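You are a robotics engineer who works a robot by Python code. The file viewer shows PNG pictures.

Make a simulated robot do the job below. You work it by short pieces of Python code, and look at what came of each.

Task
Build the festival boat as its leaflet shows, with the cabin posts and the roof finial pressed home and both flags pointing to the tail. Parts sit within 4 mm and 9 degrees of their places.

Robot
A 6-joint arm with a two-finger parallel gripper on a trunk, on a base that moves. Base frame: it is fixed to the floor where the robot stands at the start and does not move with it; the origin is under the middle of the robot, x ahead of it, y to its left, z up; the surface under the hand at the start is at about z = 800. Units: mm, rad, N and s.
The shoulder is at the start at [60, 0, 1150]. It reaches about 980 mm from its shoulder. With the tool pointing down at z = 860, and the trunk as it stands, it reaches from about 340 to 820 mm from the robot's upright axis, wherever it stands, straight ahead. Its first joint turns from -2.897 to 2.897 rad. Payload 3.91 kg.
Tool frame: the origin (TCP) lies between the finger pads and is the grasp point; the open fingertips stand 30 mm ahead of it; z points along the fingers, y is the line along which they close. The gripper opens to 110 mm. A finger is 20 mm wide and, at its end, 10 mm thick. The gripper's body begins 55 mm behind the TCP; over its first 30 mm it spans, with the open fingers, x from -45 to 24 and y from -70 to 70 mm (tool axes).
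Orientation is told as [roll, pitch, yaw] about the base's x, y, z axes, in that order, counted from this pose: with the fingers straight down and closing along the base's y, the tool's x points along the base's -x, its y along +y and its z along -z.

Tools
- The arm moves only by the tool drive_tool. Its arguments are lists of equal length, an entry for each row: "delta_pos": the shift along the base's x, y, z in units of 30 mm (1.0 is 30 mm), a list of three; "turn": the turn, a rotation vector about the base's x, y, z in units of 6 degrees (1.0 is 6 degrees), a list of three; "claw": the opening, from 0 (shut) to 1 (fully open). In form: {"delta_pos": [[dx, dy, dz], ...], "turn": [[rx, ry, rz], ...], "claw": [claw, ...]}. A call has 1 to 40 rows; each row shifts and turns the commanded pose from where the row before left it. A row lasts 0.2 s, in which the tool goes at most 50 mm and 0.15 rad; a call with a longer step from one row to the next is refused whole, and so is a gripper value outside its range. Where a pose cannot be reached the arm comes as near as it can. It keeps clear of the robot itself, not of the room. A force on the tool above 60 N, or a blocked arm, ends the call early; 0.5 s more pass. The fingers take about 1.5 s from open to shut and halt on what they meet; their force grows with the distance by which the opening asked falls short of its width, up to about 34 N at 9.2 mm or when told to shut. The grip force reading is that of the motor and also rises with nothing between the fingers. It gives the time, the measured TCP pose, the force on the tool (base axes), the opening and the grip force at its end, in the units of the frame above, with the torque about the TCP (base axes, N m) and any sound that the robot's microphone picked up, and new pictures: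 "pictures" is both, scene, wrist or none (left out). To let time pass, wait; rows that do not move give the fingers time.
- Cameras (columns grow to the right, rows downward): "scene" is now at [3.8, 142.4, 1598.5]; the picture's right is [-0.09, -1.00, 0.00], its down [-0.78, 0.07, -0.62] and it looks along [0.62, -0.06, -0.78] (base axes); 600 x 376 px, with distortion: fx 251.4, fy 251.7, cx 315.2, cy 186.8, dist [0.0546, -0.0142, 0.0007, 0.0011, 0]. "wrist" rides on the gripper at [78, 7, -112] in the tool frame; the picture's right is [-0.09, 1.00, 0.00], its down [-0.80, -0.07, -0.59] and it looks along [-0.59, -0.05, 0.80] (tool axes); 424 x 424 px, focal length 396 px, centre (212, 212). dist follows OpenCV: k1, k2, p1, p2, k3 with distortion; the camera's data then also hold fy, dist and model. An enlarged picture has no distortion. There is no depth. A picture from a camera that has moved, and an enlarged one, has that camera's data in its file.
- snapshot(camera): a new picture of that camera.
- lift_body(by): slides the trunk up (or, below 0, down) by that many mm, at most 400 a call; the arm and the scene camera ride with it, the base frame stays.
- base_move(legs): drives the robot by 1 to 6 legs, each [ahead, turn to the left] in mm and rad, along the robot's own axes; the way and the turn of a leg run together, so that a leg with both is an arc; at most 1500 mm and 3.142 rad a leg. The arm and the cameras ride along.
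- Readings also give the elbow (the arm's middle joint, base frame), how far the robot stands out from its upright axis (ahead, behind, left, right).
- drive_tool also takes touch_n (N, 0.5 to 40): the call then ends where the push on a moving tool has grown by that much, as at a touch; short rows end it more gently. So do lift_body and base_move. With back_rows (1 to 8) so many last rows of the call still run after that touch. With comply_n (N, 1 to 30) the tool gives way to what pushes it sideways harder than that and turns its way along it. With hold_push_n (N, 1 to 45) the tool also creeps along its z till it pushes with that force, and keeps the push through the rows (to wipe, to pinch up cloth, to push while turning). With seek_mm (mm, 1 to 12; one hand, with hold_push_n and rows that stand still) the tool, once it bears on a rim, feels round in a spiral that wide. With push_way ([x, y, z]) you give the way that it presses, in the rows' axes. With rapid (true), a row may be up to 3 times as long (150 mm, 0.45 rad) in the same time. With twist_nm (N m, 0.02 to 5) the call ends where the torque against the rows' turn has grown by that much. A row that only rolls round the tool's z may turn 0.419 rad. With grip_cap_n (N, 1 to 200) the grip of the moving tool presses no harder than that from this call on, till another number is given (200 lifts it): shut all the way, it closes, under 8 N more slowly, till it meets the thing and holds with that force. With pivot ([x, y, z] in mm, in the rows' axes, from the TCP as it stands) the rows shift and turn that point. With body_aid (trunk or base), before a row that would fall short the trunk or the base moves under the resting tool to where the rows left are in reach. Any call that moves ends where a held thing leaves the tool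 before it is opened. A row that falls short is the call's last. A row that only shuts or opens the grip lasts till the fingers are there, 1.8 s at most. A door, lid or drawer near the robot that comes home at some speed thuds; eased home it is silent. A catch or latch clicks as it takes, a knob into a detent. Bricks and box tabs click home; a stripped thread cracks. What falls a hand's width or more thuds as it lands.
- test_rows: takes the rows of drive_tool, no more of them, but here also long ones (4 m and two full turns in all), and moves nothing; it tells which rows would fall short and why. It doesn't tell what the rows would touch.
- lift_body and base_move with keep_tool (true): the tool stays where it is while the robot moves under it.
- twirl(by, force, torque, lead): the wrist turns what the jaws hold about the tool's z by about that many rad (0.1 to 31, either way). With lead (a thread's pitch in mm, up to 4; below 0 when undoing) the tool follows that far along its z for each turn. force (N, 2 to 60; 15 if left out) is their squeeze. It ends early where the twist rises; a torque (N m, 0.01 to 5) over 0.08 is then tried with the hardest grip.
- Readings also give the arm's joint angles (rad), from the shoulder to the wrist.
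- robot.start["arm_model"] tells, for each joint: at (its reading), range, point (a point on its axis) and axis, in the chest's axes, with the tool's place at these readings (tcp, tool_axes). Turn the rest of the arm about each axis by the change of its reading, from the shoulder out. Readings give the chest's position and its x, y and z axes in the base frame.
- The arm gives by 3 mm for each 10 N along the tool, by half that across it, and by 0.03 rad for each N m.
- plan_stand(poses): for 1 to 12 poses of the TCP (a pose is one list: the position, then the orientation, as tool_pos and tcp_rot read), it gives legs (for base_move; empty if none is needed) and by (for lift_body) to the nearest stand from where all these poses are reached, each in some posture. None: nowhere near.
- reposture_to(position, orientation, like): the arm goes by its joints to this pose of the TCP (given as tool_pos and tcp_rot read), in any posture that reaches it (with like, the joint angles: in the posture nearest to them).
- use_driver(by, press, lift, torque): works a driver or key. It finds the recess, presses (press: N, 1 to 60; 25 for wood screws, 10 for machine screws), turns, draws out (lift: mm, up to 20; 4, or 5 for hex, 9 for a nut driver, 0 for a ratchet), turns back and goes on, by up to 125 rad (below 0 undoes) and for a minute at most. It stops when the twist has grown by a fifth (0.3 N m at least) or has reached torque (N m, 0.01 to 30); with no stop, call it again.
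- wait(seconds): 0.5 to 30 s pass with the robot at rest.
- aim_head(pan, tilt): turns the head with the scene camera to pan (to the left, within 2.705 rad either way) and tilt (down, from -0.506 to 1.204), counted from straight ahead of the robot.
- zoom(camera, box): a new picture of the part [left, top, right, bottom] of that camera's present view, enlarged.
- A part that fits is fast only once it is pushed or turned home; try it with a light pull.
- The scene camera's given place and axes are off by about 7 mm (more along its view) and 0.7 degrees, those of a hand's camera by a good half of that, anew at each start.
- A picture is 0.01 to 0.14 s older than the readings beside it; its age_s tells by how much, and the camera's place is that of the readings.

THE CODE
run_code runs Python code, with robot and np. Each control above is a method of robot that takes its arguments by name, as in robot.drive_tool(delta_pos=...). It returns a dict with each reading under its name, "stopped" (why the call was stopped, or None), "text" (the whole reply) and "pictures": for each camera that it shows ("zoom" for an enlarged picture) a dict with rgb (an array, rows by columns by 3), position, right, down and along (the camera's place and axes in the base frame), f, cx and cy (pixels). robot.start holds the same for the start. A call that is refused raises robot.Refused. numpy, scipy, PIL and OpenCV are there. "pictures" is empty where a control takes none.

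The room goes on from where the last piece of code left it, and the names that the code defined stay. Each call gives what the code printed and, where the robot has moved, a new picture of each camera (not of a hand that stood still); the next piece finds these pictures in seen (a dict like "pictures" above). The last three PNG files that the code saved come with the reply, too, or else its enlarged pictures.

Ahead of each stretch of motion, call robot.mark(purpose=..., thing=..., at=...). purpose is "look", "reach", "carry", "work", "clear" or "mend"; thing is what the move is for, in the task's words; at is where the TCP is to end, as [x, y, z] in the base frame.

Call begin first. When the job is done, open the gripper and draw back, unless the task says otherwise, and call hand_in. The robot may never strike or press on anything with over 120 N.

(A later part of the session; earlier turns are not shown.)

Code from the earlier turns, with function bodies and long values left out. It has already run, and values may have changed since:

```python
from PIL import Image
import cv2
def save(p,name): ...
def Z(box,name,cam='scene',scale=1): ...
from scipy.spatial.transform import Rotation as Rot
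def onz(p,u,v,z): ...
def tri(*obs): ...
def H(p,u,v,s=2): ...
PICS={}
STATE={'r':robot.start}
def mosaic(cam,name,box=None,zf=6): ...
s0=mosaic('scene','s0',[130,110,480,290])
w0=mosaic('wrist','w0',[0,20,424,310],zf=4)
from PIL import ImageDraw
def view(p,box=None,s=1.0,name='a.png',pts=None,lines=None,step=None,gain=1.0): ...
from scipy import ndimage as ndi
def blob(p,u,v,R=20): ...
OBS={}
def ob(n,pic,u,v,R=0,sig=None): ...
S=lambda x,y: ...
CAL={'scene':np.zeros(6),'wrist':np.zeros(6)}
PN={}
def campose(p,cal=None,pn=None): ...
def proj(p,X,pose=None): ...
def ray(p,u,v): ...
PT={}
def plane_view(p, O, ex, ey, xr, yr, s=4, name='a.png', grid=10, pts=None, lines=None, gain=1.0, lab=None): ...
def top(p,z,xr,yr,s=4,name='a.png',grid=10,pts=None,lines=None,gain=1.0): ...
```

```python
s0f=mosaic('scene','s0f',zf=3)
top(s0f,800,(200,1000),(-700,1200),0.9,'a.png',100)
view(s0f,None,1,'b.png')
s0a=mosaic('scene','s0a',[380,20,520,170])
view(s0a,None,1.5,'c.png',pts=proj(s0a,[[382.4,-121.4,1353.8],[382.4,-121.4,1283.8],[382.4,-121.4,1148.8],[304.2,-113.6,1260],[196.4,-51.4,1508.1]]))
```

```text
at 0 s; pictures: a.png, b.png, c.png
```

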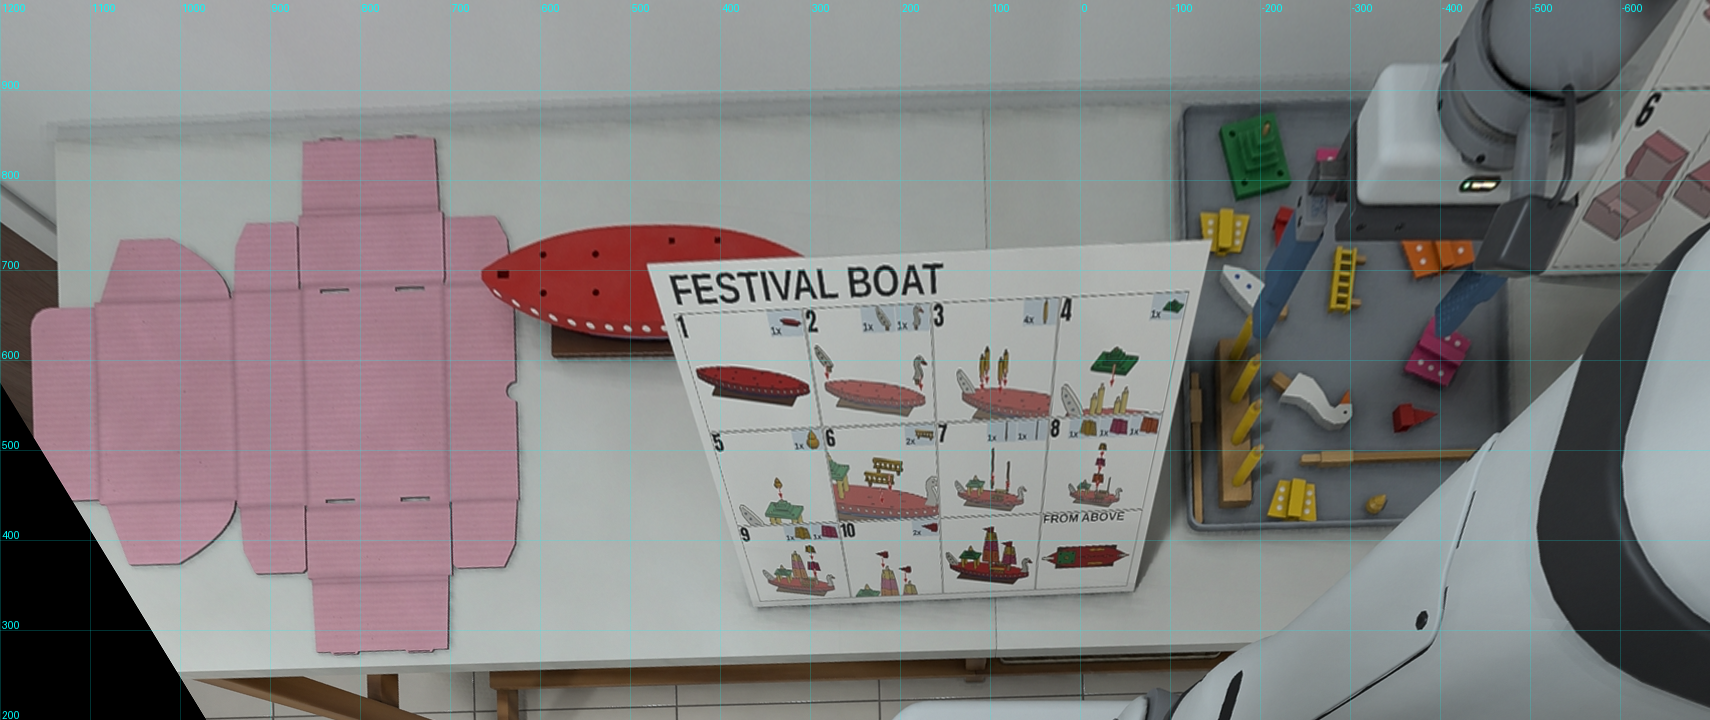

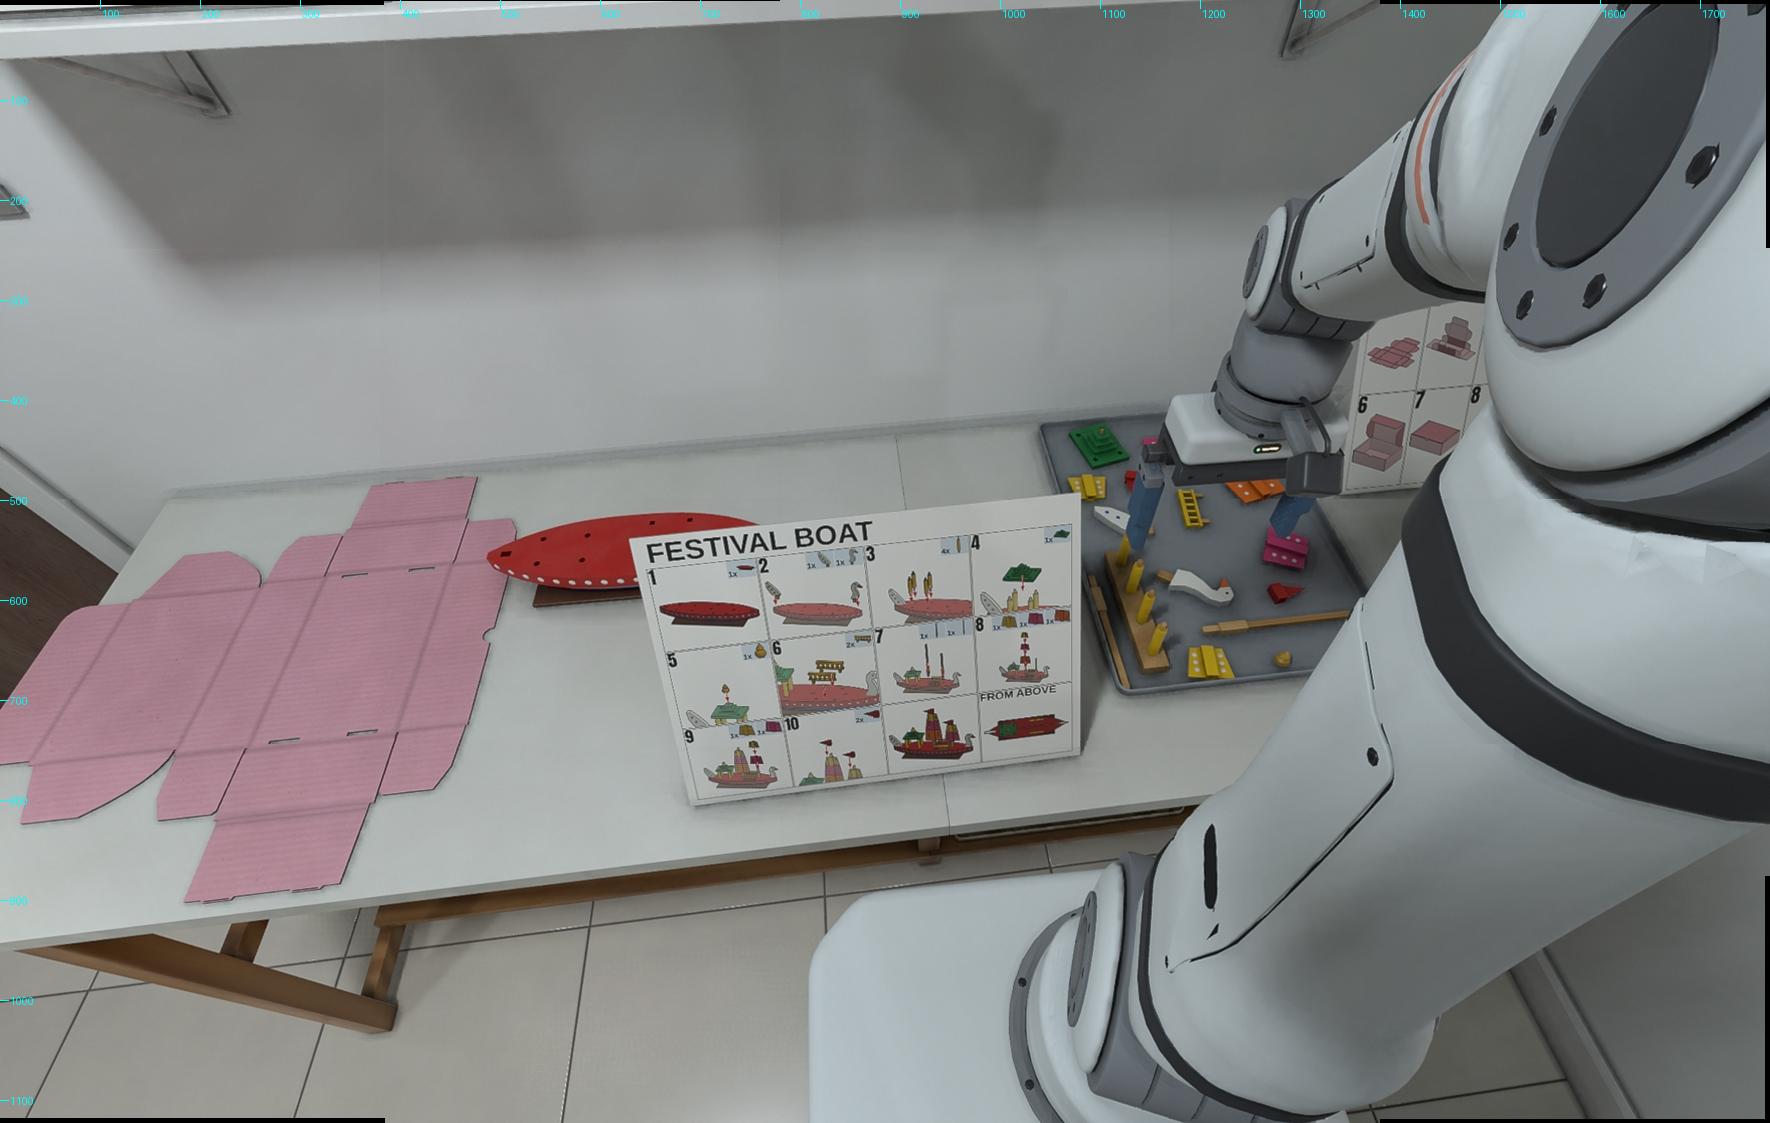

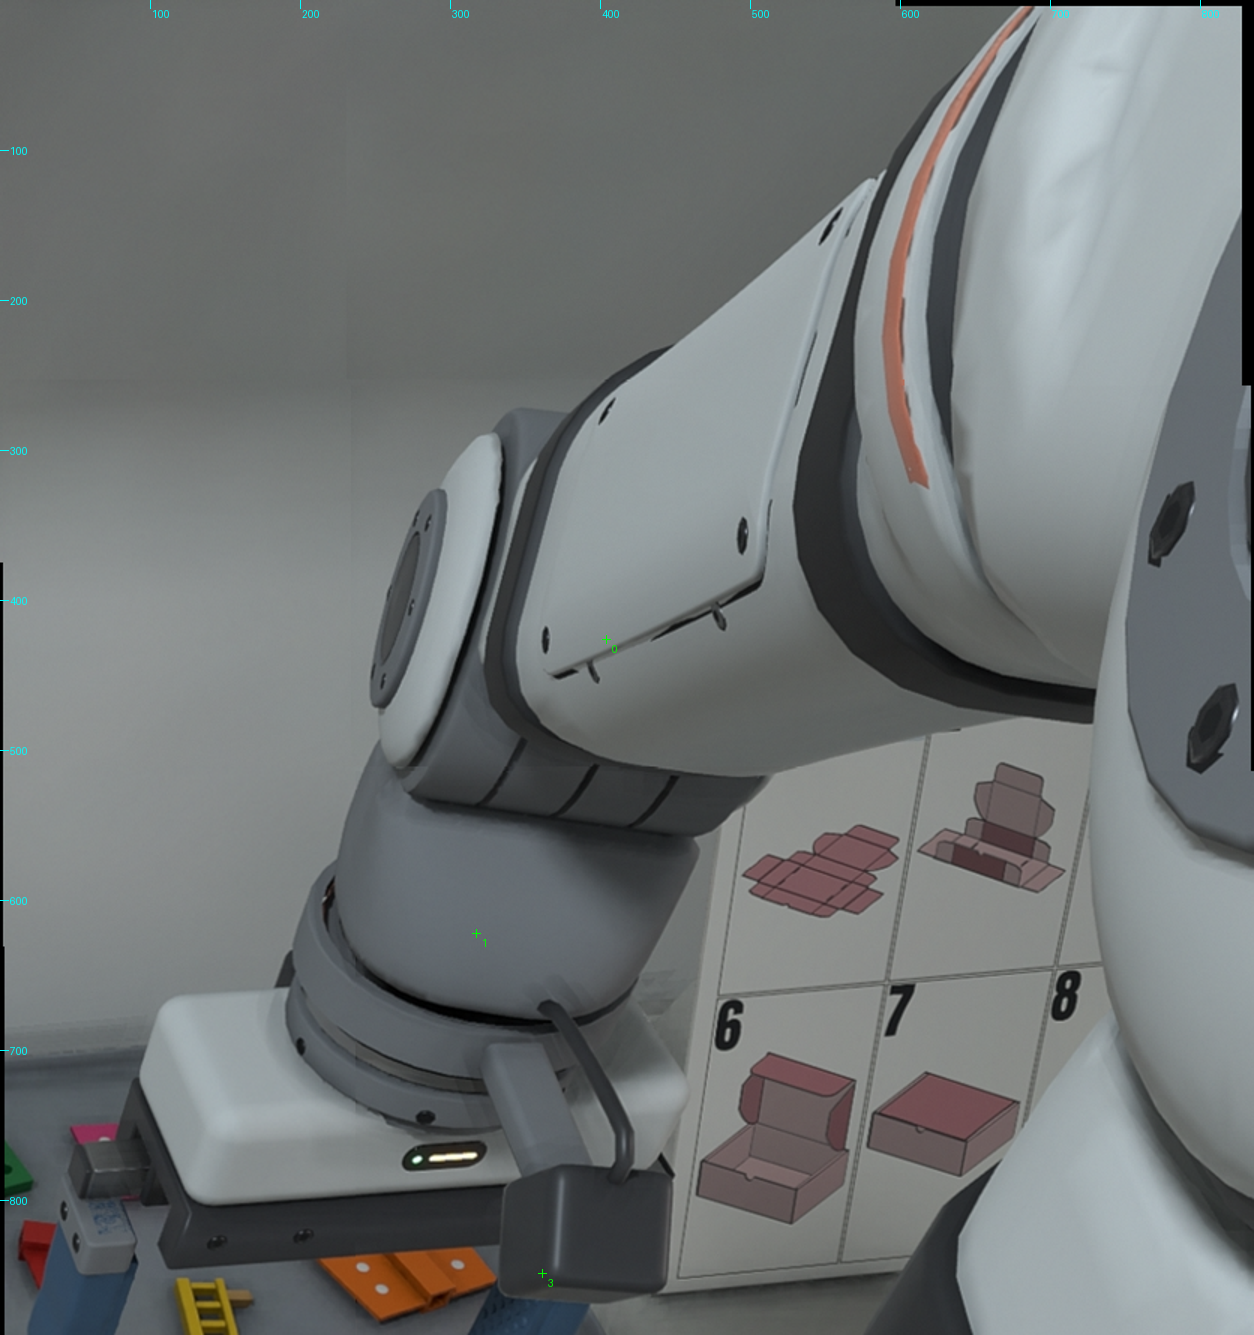

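```python
AM=robot.start['arm_model']; JI=[0,1,3,4,5,6]
AX=np.array(AM['axis'],float)[JI]; AX/=np.linalg.norm(AX,axis=1)[:,None]; PP=np.array(AM['point'],float)[JI]; Q0=np.array(AM['at'])[JI]; QR=np.array(AM['range'])[JI]
T0=np.array(AM['tcp']); R0=np.array(AM['tool_axes']).T
RD=np.diag([-1.,1,-1])
def Rz(a): return Rot.from_rotvec([0,0,a]).as_matrix()
def rv(v): return Rot.from_rotvec(np.array(v,float)).as_matrix()
def rpy2R(r): return Rot.from_euler('xyz',r).as_matrix()@RD
def R2rpy(R): return Rot.from_matrix(R@RD).as_euler('xyz')
def fk(q,st):
    R=Rz(st[2]); t=np.array([st[0],st[1],st[3]],float); pts=[];axs=[];Ts=[]
    for i in range(6):
        pts.append(R@PP[i]+t); axs.append(R@AX[i])
        E=rv(AX[i]*(q[i]-Q0[i])); t=t+R@(PP[i]-E@PP[i]); R=R@E; Ts.append((R,t))
    return R@T0+t,R@R0,np.array(pts),np.array(axs)
def ik(p,R,st,q):
    q=np.array(q,float)
    for it in range(80):
        p1,R1,pts,axs=fk(q,st); e=np.r_[(p-p1)/300,Rot.from_matrix(R@R1.T).as_rotvec()]
        if np.linalg.norm(e)<1e-4: break
        J=np.vstack([np.cross(axs,p1-pts).T/300,axs.T])
        dq=J.T@np.linalg.solve(J@J.T+1e-4*np.eye(6),e); dq*=min(1,0.3/np.abs(dq).max()); q=q+dq
    return q,np.linalg.norm(e[:3])*300
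def ik0(p,R,st):
    # elbow-up solution, wrist bent downward
    w=p-205*R[:,2]; sh=np.array([st[0]+60*np.cos(st[2]),st[1]+60*np.sin(st[2]),st[3]]); d=w-sh; D=np.linalg.norm(d)
    best=None
    for q7 in (-2.4,-1.2,0,1.2,2.4):
        q,e=ik(p,R,st,[-(np.arctan2(d[1],d[0])-st[2]),0.8,1.4,0,0.9,q7])
        q[[0,3,5]]=(q[[0,3,5]]+np.pi)%(2*np.pi)-np.pi
        if e<0.5:
            if q[4]<0: q[4]*=-1; q[3]+=np.pi; q[5]+=np.pi; q[[3,5]]=(q[[3,5]]+np.pi)%(2*np.pi)-np.pi
            return q,D
    return None,D
# obstacles
LEAF=np.array([[347,-62,800],[329,366,800],[470,380,1072],[486,-48,1072]],float)
def spheres(q,st,op=60):
    p,R,pts,axs=fk(q,st); S=[]
    for t in np.linspace(0,1,8): S.append((*(pts[1]+(pts[2]-pts[1])*t),62))
    S.append((*pts[2],75))
    for t in np.linspace(0,1,8): S.append((*(pts[3]+(pts[4]-pts[3])*t),52-10*t))
    S.append((*(pts[2]+pts[3])/2,62))
    for s_ in (-15,15): S.append((*(pts[4]+s_*axs[4]),42))
    for z in (-170,-135): S.append((*(p+R[:,2]*z),38))
    for x in (-30,9):
        for y in (-55,-20,20,55):
            for z in (-70,-95): S.append((*(p+R@[x,y,z]),19))
    S.append((*(p+R@[84,7,-120]),24))
    for y in (-1,1):
        for z in (-40,-15): S.append((*(p+R@[0,y*(op/2+8),z]),13))
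    return np.array(S)
def dquad(X,Q):
    o=Q[0];a=Q[1]-Q[0];b=Q[3]-Q[0];u=np.clip((X-o)@a/(a@a),0,1);v=np.clip((X-o-u[:,None]*a)@b/(b@b),0,1)
    return np.linalg.norm(X-o-u[:,None]*a-v[:,None]*b,axis=1)
def dbox(X,lo,hi): return np.linalg.norm(np.maximum(0,np.maximum(np.array(lo)-X,X-np.array(hi))),axis=1)
WALL=[882,-0.04]; SHELF=[600,1405]
LEAF2=np.array([[700,-480,800],[718,-900,800],[858,-890,1072],[840,-470,1072]],float)
def clear(q,st,op=60):
    S=spheres(q,st,op);X=S[:,:3];r=S[:,3]
    return dict(leaf=(dquad(X,LEAF)-r).min(),wall=(WALL[0]+WALL[1]*X[:,1]-X[:,0]-r).min(),shelf=(dbox(X,[SHELF[0],-700,SHELF[1]],[1000,1300,SHELF[1]+40])-r).min(),leaf2=(dquad(X,LEAF2)-r).min())
def tiltR(T,W,a):
    T=np.array(T,float);W=np.array(W,float);W=W/np.linalg.norm(W);a=np.radians(a)
    z=-np.cos(a)*T-np.sin(a)*W; x=np.sin(a)*T-np.cos(a)*W
    return np.c_[x,np.cross(z,x),z]
def rep(n,g,R,st,go=(-4,0,26)):
    p=np.array(g,float)-R@np.array(go,float); q,D=ik0(p,R,st)
    if q is None: print('%-12s D=%.0f  out'%(n,D)); return
    m=np.minimum(q-QR[:,0],QR[:,1]-q)
    print('%-12s D=%.0f'%(n,D),q,'lim %.2f'%m.min(),{k:int(v) for k,v in clear(q,st).items() if v<70})
ez=np.array([0,0,1.]);ex=np.array([1.,0,0]);ey=np.array([0,1.,0])
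PICK=dict(head=((548,-250,810),(-.62,-.78,0)),tail=((668,-175,810),(.6,.8,0)),rail1=((678,-275,808),(.12,.99,0)),rail2=((785,-405,808),(-.96,.27,0)),mast1=((486,-360,808),(.03,-1,0)),mast2=((470,-122,808),(-1,-.03,0)),
 orange=((710,-392,815),(-.96,-.28,0)),mag_far=((790,-286,815),(-1,0,0)),mag_near=((590,-390,815),(-.5,-.86,0)),y_far=((728,-151,815),(-1,0,0)),y_near=((440,-231,815),(.99,-.13,0)),flag1=((528,-349,815),(.96,.28,0)),flag2=((748,-221,815),(-.3,-.95,0)))
def study(st,a):
    print('stand',st,'a',a)
    for n,(g,U) in PICK.items(): rep(n,g,tiltR(ez,U,a),st)
    for n,g in dict(head=(650,292,885),tail=(650,625,885),railN=(616,408,875),mainTop=(655,450,1075),mainLow=(655,450,915),foreTop=(655,360,1020),foreLow=(655,360,915)).items(): rep('far '+n,g,tiltR(ex,ez,a),st)
    for n,g in dict(railF=(684,408,875),mainTop=(645,450,1075),mainLow=(645,450,915),foreTop=(645,360,1020),foreLow=(645,360,915)).items(): rep('near '+n,g,tiltR(-ex,ez,a),st)
study((70,120,0,1185),55)
for uv in [(1285,55),(228,115),(700,28)]:
    o,d=ray(s0f,*uv); print([ (o+d*(x-o[0])/d[0]).round() for x in (550,650,870)])
```

```text
stand (70, 120, 0, 1185) a 55
head         D=644 [1.04 1.3  1.37 0.97 1.19 0.48] lim 0.76 {}
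tail         D=708 [ 0.22  1.42  1.03 -0.87  1.34 -0.64] lim 0.64 {'leaf': 65, 'wall': 54}
rail1        D=654 [ 0.35  1.31  1.32 -1.43  0.94 -0.62] lim 0.74 {}
rail2        D=713 [0.78 1.44 0.99 1.97 0.45 0.82] lim 0.62 {'leaf2': 31}
mast1        D=796  out
mast2        D=378 [ 1.02  1.18  2.32  2.26  1.16 -0.33] lim 0.25 {'leaf': -7}
orange       D=731 [0.95 1.48 0.87 1.29 0.94 0.99] lim 0.58 {'leaf2': 36}
mag_far      D=666 [0.71 1.32 1.26 1.98 0.62 0.63] lim 0.73 {}
mag_near     D=800  out
y_far        D=545 [0.58 1.17 1.77 2.46 0.8  0.15] lim 0.40 {'leaf': 47}
y_near       D=664 [ 0.65  1.32  1.27 -0.42  1.45 -0.26] lim 0.56 {}
flag1        D=750 [ 0.62  1.55  0.7  -0.7   1.6  -0.66] lim 0.40 {'leaf': 34}
flag2        D=800  out
far head     D=687 [-0.26  1.18  1.15  0.15  1.4  -2.95] lim 0.05 {'wall': 40, 'shelf': 68}
far tail     D=835  out
far railN    D=696 [-0.43  1.22  1.1   0.25  1.39 -2.82] lim 0.18 {'wall': 68}
far mainTop  D=743 [-0.46  1.1   0.77  0.27  1.83 -2.68] lim 0.18 {'wall': 26, 'shelf': 22}
far mainLow  D=743 [-0.46  1.32  0.76  0.26  1.62 -2.74] lim 0.26 {'wall': 26}
far foreTop  D=703 [-0.35  1.03  1.06  0.2   1.63 -2.84] lim 0.16 {'wall': 31, 'shelf': 22}
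far foreLow  D=708 [-0.35  1.2   1.03  0.2   1.5  -2.87] lim 0.14 {'wall': 32}
near railF   D=522 [-0.6   0.93  1.86 -2.01  0.37  2.56] lim 0.45 {'leaf': 33}
near mainTop D=509 [-0.72  0.51  1.9  -1.05  0.45  1.62] lim 0.66 {}
near mainLow D=510 [-0.72  0.83  1.9  -1.76  0.39  2.39] lim 0.61 {'leaf': 29}
near foreTop D=449 [-0.56  0.53  2.1  -1.64  0.31  2.12] lim 0.47 {'leaf': 3}
near foreLow D=456 [-0.56  0.77  2.08 -2.21  0.39  2.73] lim 0.27 {'leaf': 2}
[array([ 550., -145., 1409.]), array([ 650., -197., 1375.]), array([ 870., -313., 1299.])]
[array([ 550.,  523., 1398.]), array([ 650.,  593., 1361.]), array([ 870.,  746., 1280.])]
[array([ 550.,  227., 1435.]), array([ 650.,  243., 1405.]), array([ 870.,  277., 1340.])]
at 0 s; pictures: none, as the robot has not moved
```

```python
s0b=mosaic('scene','s0b',[260,270,460,376])
view(s0b,None,1.4,'a.png',gain=1.2)
```

```text
at 0 s; pictures: a.png
```

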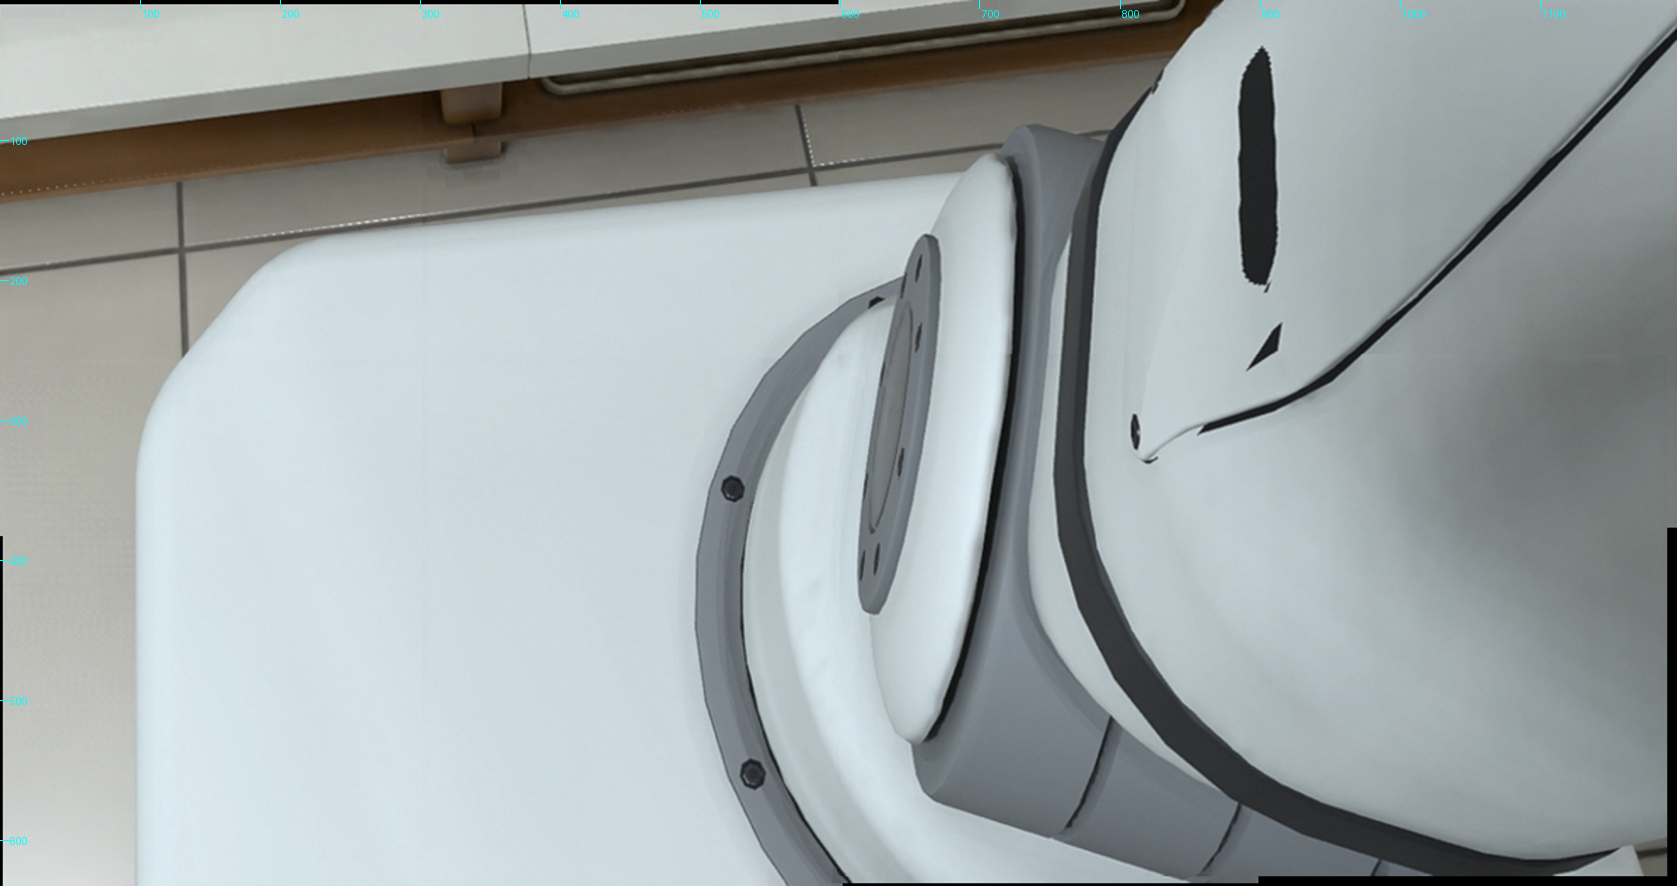

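```python
for z in (900,950,980,1000,1020):
    B=np.array([onz(s0b,u/1.4,v/1.4,z) for u,v in [(877,303),(732,488),(752,773)]])
    A=np.c_[2*B[:,:2],np.ones(3)]; c=np.linalg.solve(A,(B[:,:2]**2).sum(1))
    print(z,c[:2],np.sqrt(c[2]+c[:2]@c[:2]),np.linalg.norm(B[:,:2]-[60,0],axis=1),np.degrees(np.arctan2(B[:,1],B[:,0]-60)),'front',onz(s0b,600/1.4,207/1.4,z),'left',onz(s0b,137/1.4,700/1.4,z))
print(onz(s0b,100/1.4,108/1.4,800),onz(s0b,527/1.4,60/1.4,800),onz(s0b,527/1.4,78/1.4,775))
print(onz(s0b,475/1.4,160/1.4,0))
```

```text
900 [ 71.92 -26.88] 91.89292439405511 [99.01 76.86 62.84] [  1.45  45.6  103.07] front [194.65  82.62 900.  ] left [ 78.1  226.35 900.  ]
950 [ 67.04 -14.77] 85.31504863213286 [88.76 76.49 69.2 ] [  8.11  53.12 104.41] front [180.98  86.9  950.  ] left [ 72.78 220.34 950.  ]
980 [64.12 -7.5 ] 81.36832317497942 [83.3  76.9  73.03] [ 12.86  57.62 105.1 ] front [172.79  89.47 980.  ] left [ 69.59 216.73 980.  ]
1000 [62.17 -2.65] 78.73717287021043 [80.01 77.43 75.59] [ 16.36  60.58 105.52] front [ 167.32   91.18 1000.  ] left [  67.47  214.33 1000.  ]
1020 [60.22  2.2 ] 76.1060225654415 [77.04 78.17 78.16] [ 20.15  63.5  105.91] front [ 161.86   92.89 1020.  ] left [  65.34  211.92 1020.  ]
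[273.77 252.03 800.  ] [276.46  94.14 800.  ] [278.18  93.4  775.  ]
[481.38  91.32   0.  ]
at 0 s; pictures: none, as the robot has not moved
```

```python
study((85,70,0,1185),55)
study((85,70,0,1120),50)
st=(85,340,0,1185)
print(st)
for W in [(0,0,1),(0,.35,.94),(0,.6,.8)]: rep('tail',(650,622,885),tiltR(ex,W,55),st)
rep('post1',(449,-162,860),RD,st,(0,0,20));rep('post4',(584,-160,860),RD,st,(0,0,20))
rep('postP',(668,565,890),RD,st,(0,0,20))
rep('finial',(430,-316,812),RD,st,(0,0,25))
rep('roof',(815,-186,812),tiltR(ez,(-.96,-.28,0),30),st,(0,0,25))
rep('roof',(815,-186,812),tiltR(ez,(-.28,.96,0),30),st,(0,0,25))
```

```text
stand (85, 70, 0, 1185) a 55
head         D=597 [1.02 1.23 1.57 1.04 1.1  0.35] lim 0.83 {}
tail         D=685 [ 0.15  1.37  1.16 -0.84  1.32 -0.55] lim 0.69 {'wall': 53}
rail1        D=626 [ 0.28  1.27  1.45 -1.43  0.96 -0.51] lim 0.79 {}
rail2        D=671 [0.74 1.35 1.24 2.28 0.51 0.51] lim 0.59 {'leaf2': 31}
mast1        D=748 [1.06 1.56 0.72 0.4  1.76 0.37] lim 0.25 {}
mast2        D=341 [ 0.96  1.23  2.43  2.35  1.29 -0.44] lim 0.14 {'leaf': -7}
orange       D=684 [0.93 1.36 1.17 1.45 0.88 0.77] lim 0.70 {'leaf2': 36}
mag_far      D=626 [0.66 1.26 1.45 2.18 0.66 0.43] lim 0.68 {}
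mag_near     D=751 [1.06 1.56 0.68 0.79 1.54 0.74] lim 0.47 {}
y_far        D=510 [0.51 1.15 1.9  2.6  0.88 0.06] lim 0.27 {'leaf': 59}
y_near       D=626 [ 0.6   1.26  1.45 -0.39  1.35 -0.19] lim 0.66 {}
flag1        D=711 [ 0.58  1.42  1.01 -0.67  1.49 -0.52] lim 0.52 {}
flag2        D=758 [0.71 1.6  0.6  0.86 1.49 0.84] lim 0.46 {'leaf2': 63}
far head     D=688 [-0.33  1.19  1.15  0.19  1.39 -2.9 ] lim 0.10 {'wall': 40, 'shelf': 63}
far tail     D=855  out
far railN    D=705 [-0.51  1.25  1.04  0.29  1.41 -2.76] lim 0.24 {'wall': 67}
far mainTop  D=753 [-0.53  1.15  0.66  0.31  1.86 -2.6 ] lim 0.15 {'wall': 25, 'shelf': 33}
far mainLow  D=754 [-0.53  1.37  0.65  0.3   1.66 -2.66] lim 0.34 {'wall': 26}
far foreTop  D=708 [-0.42  1.05  1.03  0.24  1.63 -2.77] lim 0.23 {'wall': 30, 'shelf': 25}
far foreLow  D=713 [-0.42  1.21  1.    0.24  1.51 -2.8 ] lim 0.20 {'wall': 31}
near railF   D=540 [-0.7   0.95  1.79 -1.8   0.39  2.42] lim 0.59 {'leaf': 32}
near mainTop D=532 [-0.81  0.56  1.82 -0.98  0.52  1.62] lim 0.74 {}
near mainLow D=533 [-0.81  0.86  1.82 -1.55  0.43  2.26] lim 0.75 {'leaf': 30}
near foreTop D=466 [-0.67  0.56  2.05 -1.47  0.37  2.04] lim 0.52 {'leaf': 4}
near foreLow D=473 [-0.67  0.79  2.02 -1.99  0.4   2.6 ] lim 0.40 {'leaf': 0}
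stand (85, 70, 0, 1120) a 50
head         D=566 [1.   1.05 1.7  0.99 1.05 0.44] lim 0.87 {}
tail         D=656 [ 0.17  1.19  1.31 -0.8   1.26 -0.59] lim 0.75 {'wall': 62}
rail1        D=602 [ 0.3   1.1   1.56 -1.34  0.89 -0.64] lim 0.96 {}
rail2        D=657 [0.74 1.19 1.31 2.02 0.39 0.78] lim 0.84 {'leaf2': 28}
mast1        D=715 [1.05 1.33 0.98 0.37 1.64 0.36] lim 0.37 {}
mast2        D=296 [ 0.92  0.96  2.56  2.38  1.12 -0.34] lim 0.01 {'leaf': -7}
orange       D=665 [0.91 1.2  1.27 1.32 0.83 0.91] lim 0.86 {'leaf2': 36}
mag_far      D=610 [0.65 1.1  1.52 2.   0.53 0.63] lim 0.86 {}
mag_near     D=724 [1.04 1.34 0.92 0.74 1.45 0.74] lim 0.55 {}
y_far        D=489 [0.5  0.96 1.97 2.53 0.69 0.16] lim 0.33 {'leaf': 55}
y_near       D=589 [ 0.61  1.07  1.61 -0.37  1.3  -0.22] lim 0.71 {}
flag1        D=681 [ 0.59  1.23  1.19 -0.64  1.41 -0.54] lim 0.59 {}
flag2        D=732 [0.69 1.37 0.86 0.8  1.41 0.84] lim 0.60 {}
far head     D=696 [-0.33  1.13  1.1   0.21  1.58 -2.89] lim 0.12 {'wall': 24}
far tail     D=862  out
far railN    D=712 [-0.5   1.19  1.    0.31  1.59 -2.74] lim 0.26 {'wall': 52}
far mainTop  D=774 [-0.52  1.31  0.19  0.42  2.22 -2.47] lim -0.22 {'leaf': 41, 'wall': 8}
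far mainLow  D=764 [-0.52  1.36  0.52  0.34  1.87 -2.62] lim 0.13 {'leaf': 21, 'wall': 10}
far foreTop  D=726 [-0.41  1.04  0.9   0.27  1.85 -2.74] lim 0.16 {'wall': 15, 'shelf': 68}
far foreLow  D=723 [-0.41  1.17  0.92  0.26  1.7  -2.78] lim 0.22 {'wall': 15}
near railF   D=519 [-0.72  0.82  1.87 -1.8   0.45  2.42] lim 0.59 {'leaf': 12}
near mainTop D=532 [-0.83  0.46  1.82 -1.01  0.59  1.62] lim 0.74 {}
near mainLow D=516 [-0.83  0.74  1.88 -1.55  0.49  2.25] lim 0.69 {'leaf': 21}
near foreTop D=459 [-0.69  0.43  2.07 -1.42  0.43  1.97] lim 0.50 {'leaf': -6}
near foreLow D=454 [-0.69  0.65  2.08 -1.93  0.45  2.53] lim 0.47 {'leaf': -19}
(85, 340, 0, 1185)
tail         D=709 [-0.41  1.24  1.02  0.23  1.45 -2.82] lim 0.18 {'wall': 26}
tail         D=739 [-0.5   1.36  0.79  0.02  1.68 -2.54] lim 0.32 {'wall': 20}
tail         D=767 [-0.55  1.55  0.45 -0.13  1.98 -2.38] lim 0.02 {'wall': 16}
post1        D=595 [ 1.03  0.98  1.58  0.    0.57 -1.03] lim 0.98 {'leaf': 35}
post4        D=673 [ 0.85  1.13  1.23  0.    0.78 -0.85] lim 0.93 {'leaf': 69}
postP        D=574 [-0.41  0.9   1.67  0.    0.58  0.41] lim 0.90 {'shelf': 45}
finial       D=729 [ 1.16  1.35  0.88  0.    0.92 -1.16] lim 0.71 {}
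roof         D=809  out
roof         D=781  out
at 0 s; pictures: none, as the robot has not moved
```

```python
LOG=[]
def upd(r,show=True):
    STATE['r']=r; LOG.append({k:v for k,v in r.items() if k!='pictures'})
    if show:
        print('t=%.1f'%r['time_s'],'stop:',r['stopped'],'| p',np.array(r['tool_pos']),'rpy',r['tcp_rot'],'F',r['force'],'M',r['moment'],'open',r['opening'],'gf',r['gripper_force'])
        known=('time_s','tool_pos','tcp_rot','force:','moment','opening','gripper_force','joint angles','elbow','trunk travel','robot x','stands out','chest ','head pan')
        ex_=[l for l in r['text'].split('\n') if not l.startswith(known)]
        if ex_: print('   ',' / '.join(ex_))
    return r
def cur(): r=STATE['r']; return np.array(r['tool_pos'],float),rpy2R(r['tcp_rot'])
def stand():
    r=STATE['r']; c=r['chest position']; a=r['chest axes']; return (c[0],c[1],np.arctan2(a[0][1],a[0][0]),c[2])
def qnow(): return np.array(STATE['r']['joint angles'])[JI]
robot.mark(purpose='reach',thing='swan head',at=[467,-121,1184])
r=upd(robot.lift_body(by=35))
r=upd(robot.base_move(legs=[[85,0]])); print(r['text'])
s1=mosaic('scene','s1',[100,110,500,320]); s1f=mosaic('scene','s1f',zf=3)
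w1=mosaic('wrist','w1',[0,0,424,310],zf=4)
view(s1f,None,1,'a.png'); view(w1,None,1,'b.png')
```

```text
t=1.1 stop: None | p [ 382.9 -120.7 1182.9] rpy [0.001, -0.001, 0.001] F [-0.7, 0.6, -0.5] M [-0.02, -0.01, 0.0] open 109.8 gf 0.1
t=2.6 stop: None | p [ 469.5 -121.7 1183.4] rpy [0.001, 0.001, 0.001] F [0.8, 0.1, -0.3] M [-0.01, 0.03, 0.02] open 109.8 gf 0.1
time_s: 2.6
tool_pos: [469.5, -121.7, 1183.4]
tcp_rot: [0.001, 0.001, 0.001]
force: [0.8, 0.1, -0.3]
moment: [-0.01, 0.03, 0.02]
opening: 109.8
gripper_force: 0.1
joint angles: [0.36, -0.023, 0.0, 2.251, 0.0, 0.913, -0.36]
elbow: [172.0, -8.1, 1585.1]
trunk travel left (down, up): [-609.0, 1.0]
robot x, y, heading: [86.6, 1.3, 0.002]
stands out: [439.0, 260.0, 263.0, 263.0]
chest position: [88.5, -0.3, 1182.9]
chest axes: [[1.0, 0.0, -0.0008], [0.0, 1.0, 0.0], [0.0008, 0.0, 1.0]]
head pan, tilt: [-0.094, 0.901]
at 3 s; pictures: scene, wrist, a.png, b.png
```

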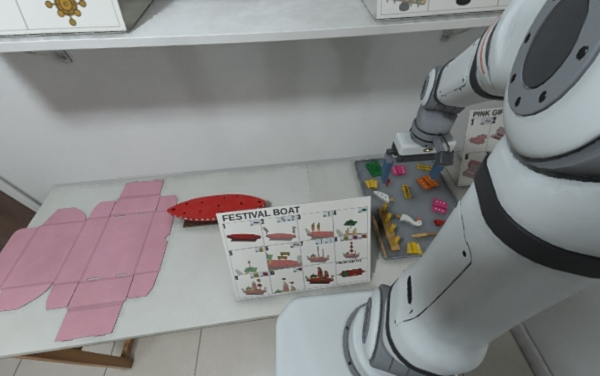

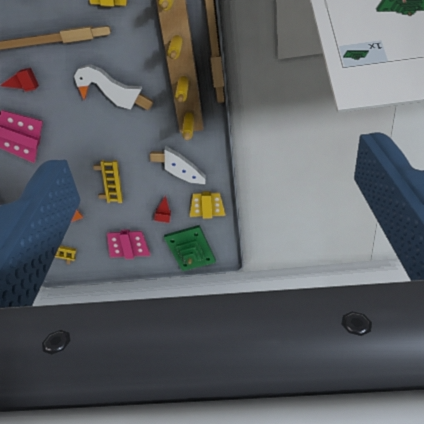

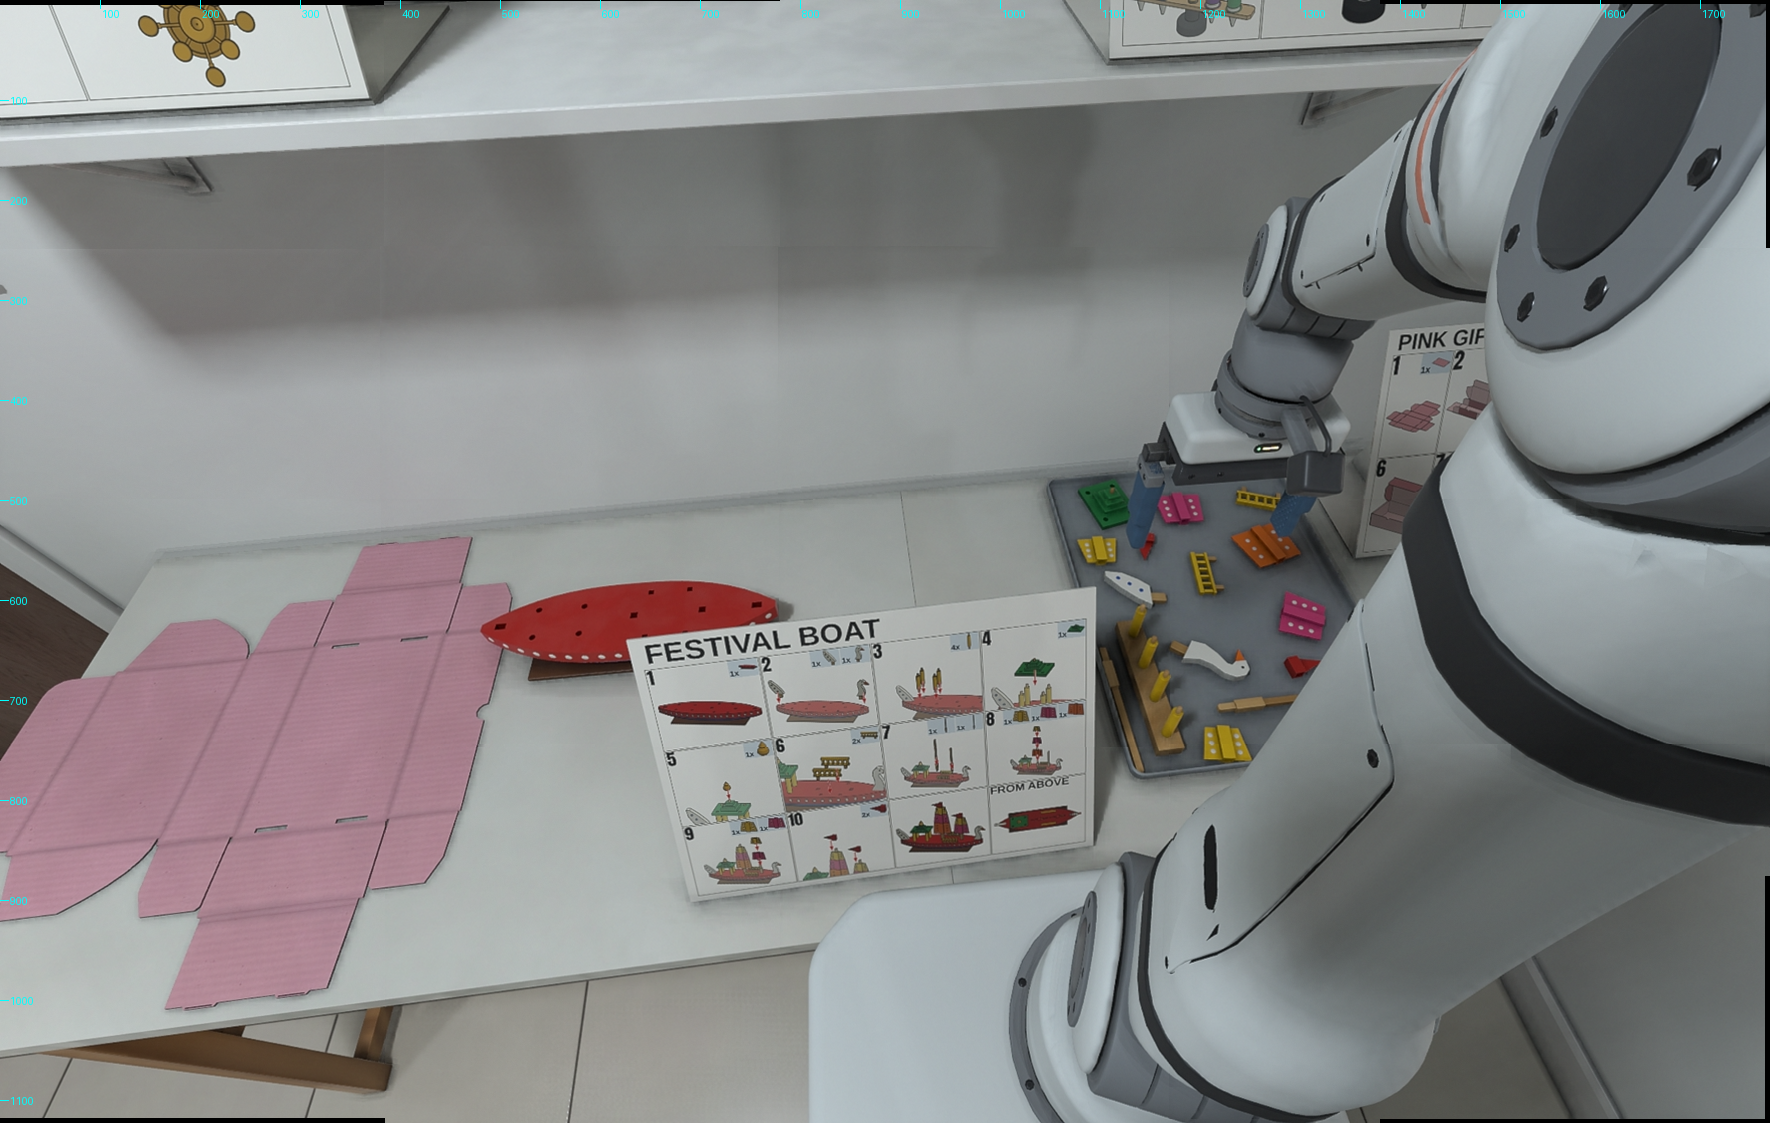

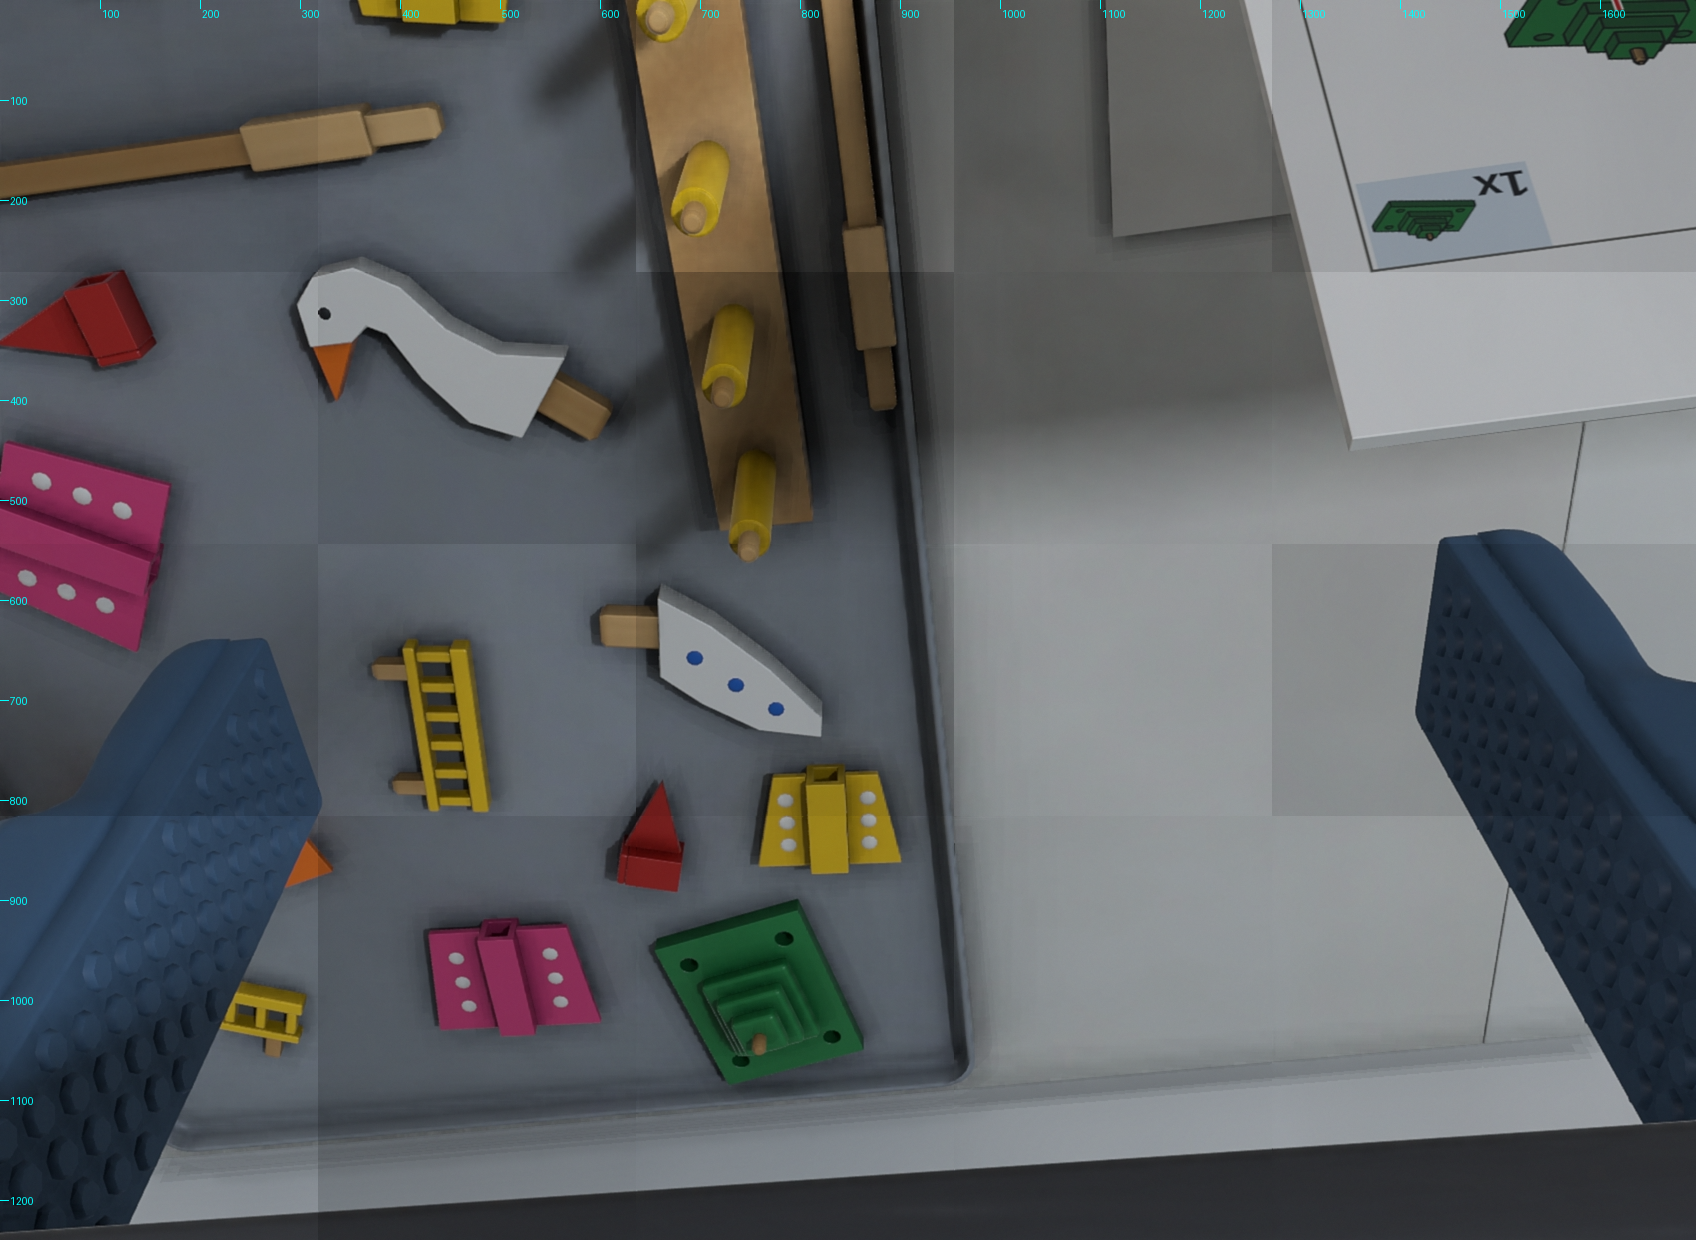

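```python
for n,w in dict(eye=(324,313),t1=(776,709),t2=(736,685),t3=(695,658),yf1=(869,842),yf2=(869,820),yf3=(868,797),yf4=(789,845),yf5=(787,823),yf6=(785,800),rh1=(784,938),rh2=(689,965),rh3=(832,1037),
   mf1=(550,954),mf2=(555,978),mf3=(560,1001),mf4=(456,958),mf5=(462,982),mf6=(468,1006),mn1=(122,510),mn2=(82,495),mn3=(41,481),mn4=(105,605),mn5=(66,592),mn6=(27,578)).items(): ob(n,'w1',*w,R=13)
for n,w in dict(t3=(724,839),yf3=(889,957),mf1=(579,1091),mf4=(490,1095)).items(): ob(n,'w0',*w,R=12)
for n,w in dict(beak=(335,401),leafTR=(1352,439),leafc=(1372,270),post1=(658,18),post2=(692,219),post3=(723,395),post4=(748,551),tailtip=(822,736),headc=(522,436),standc=(1114,236),seamB=(1484,1042)).items(): ob(n,'w1',*w)
ob('post4','w0',781,790); ob('standc','w0',1127,474)
for n,s in dict(mn1=(1082,607),mn2=(1121,619),mn3=(1161,631),mn6=(1175,551),rh3=(306,134)).items(): ob(n,'s0',*S(*s),R=8)
for n,s in dict(hp1=(485,182),hp2=(703,165),hp3=(452,304),hp4=(676,286),hr1=(1024,102),hr2=(1210,88),hT=(299,255)).items(): ob(n,'s0',150+s[0]/2.5,350+s[1]/2.5,R=16)
view(s1,[1400,250,2250,950],2,'a.png')
view(s1,[330,450,1050,750],2.5,'b.png')
```

```text
at 3 s; pictures: a.png, b.png
```

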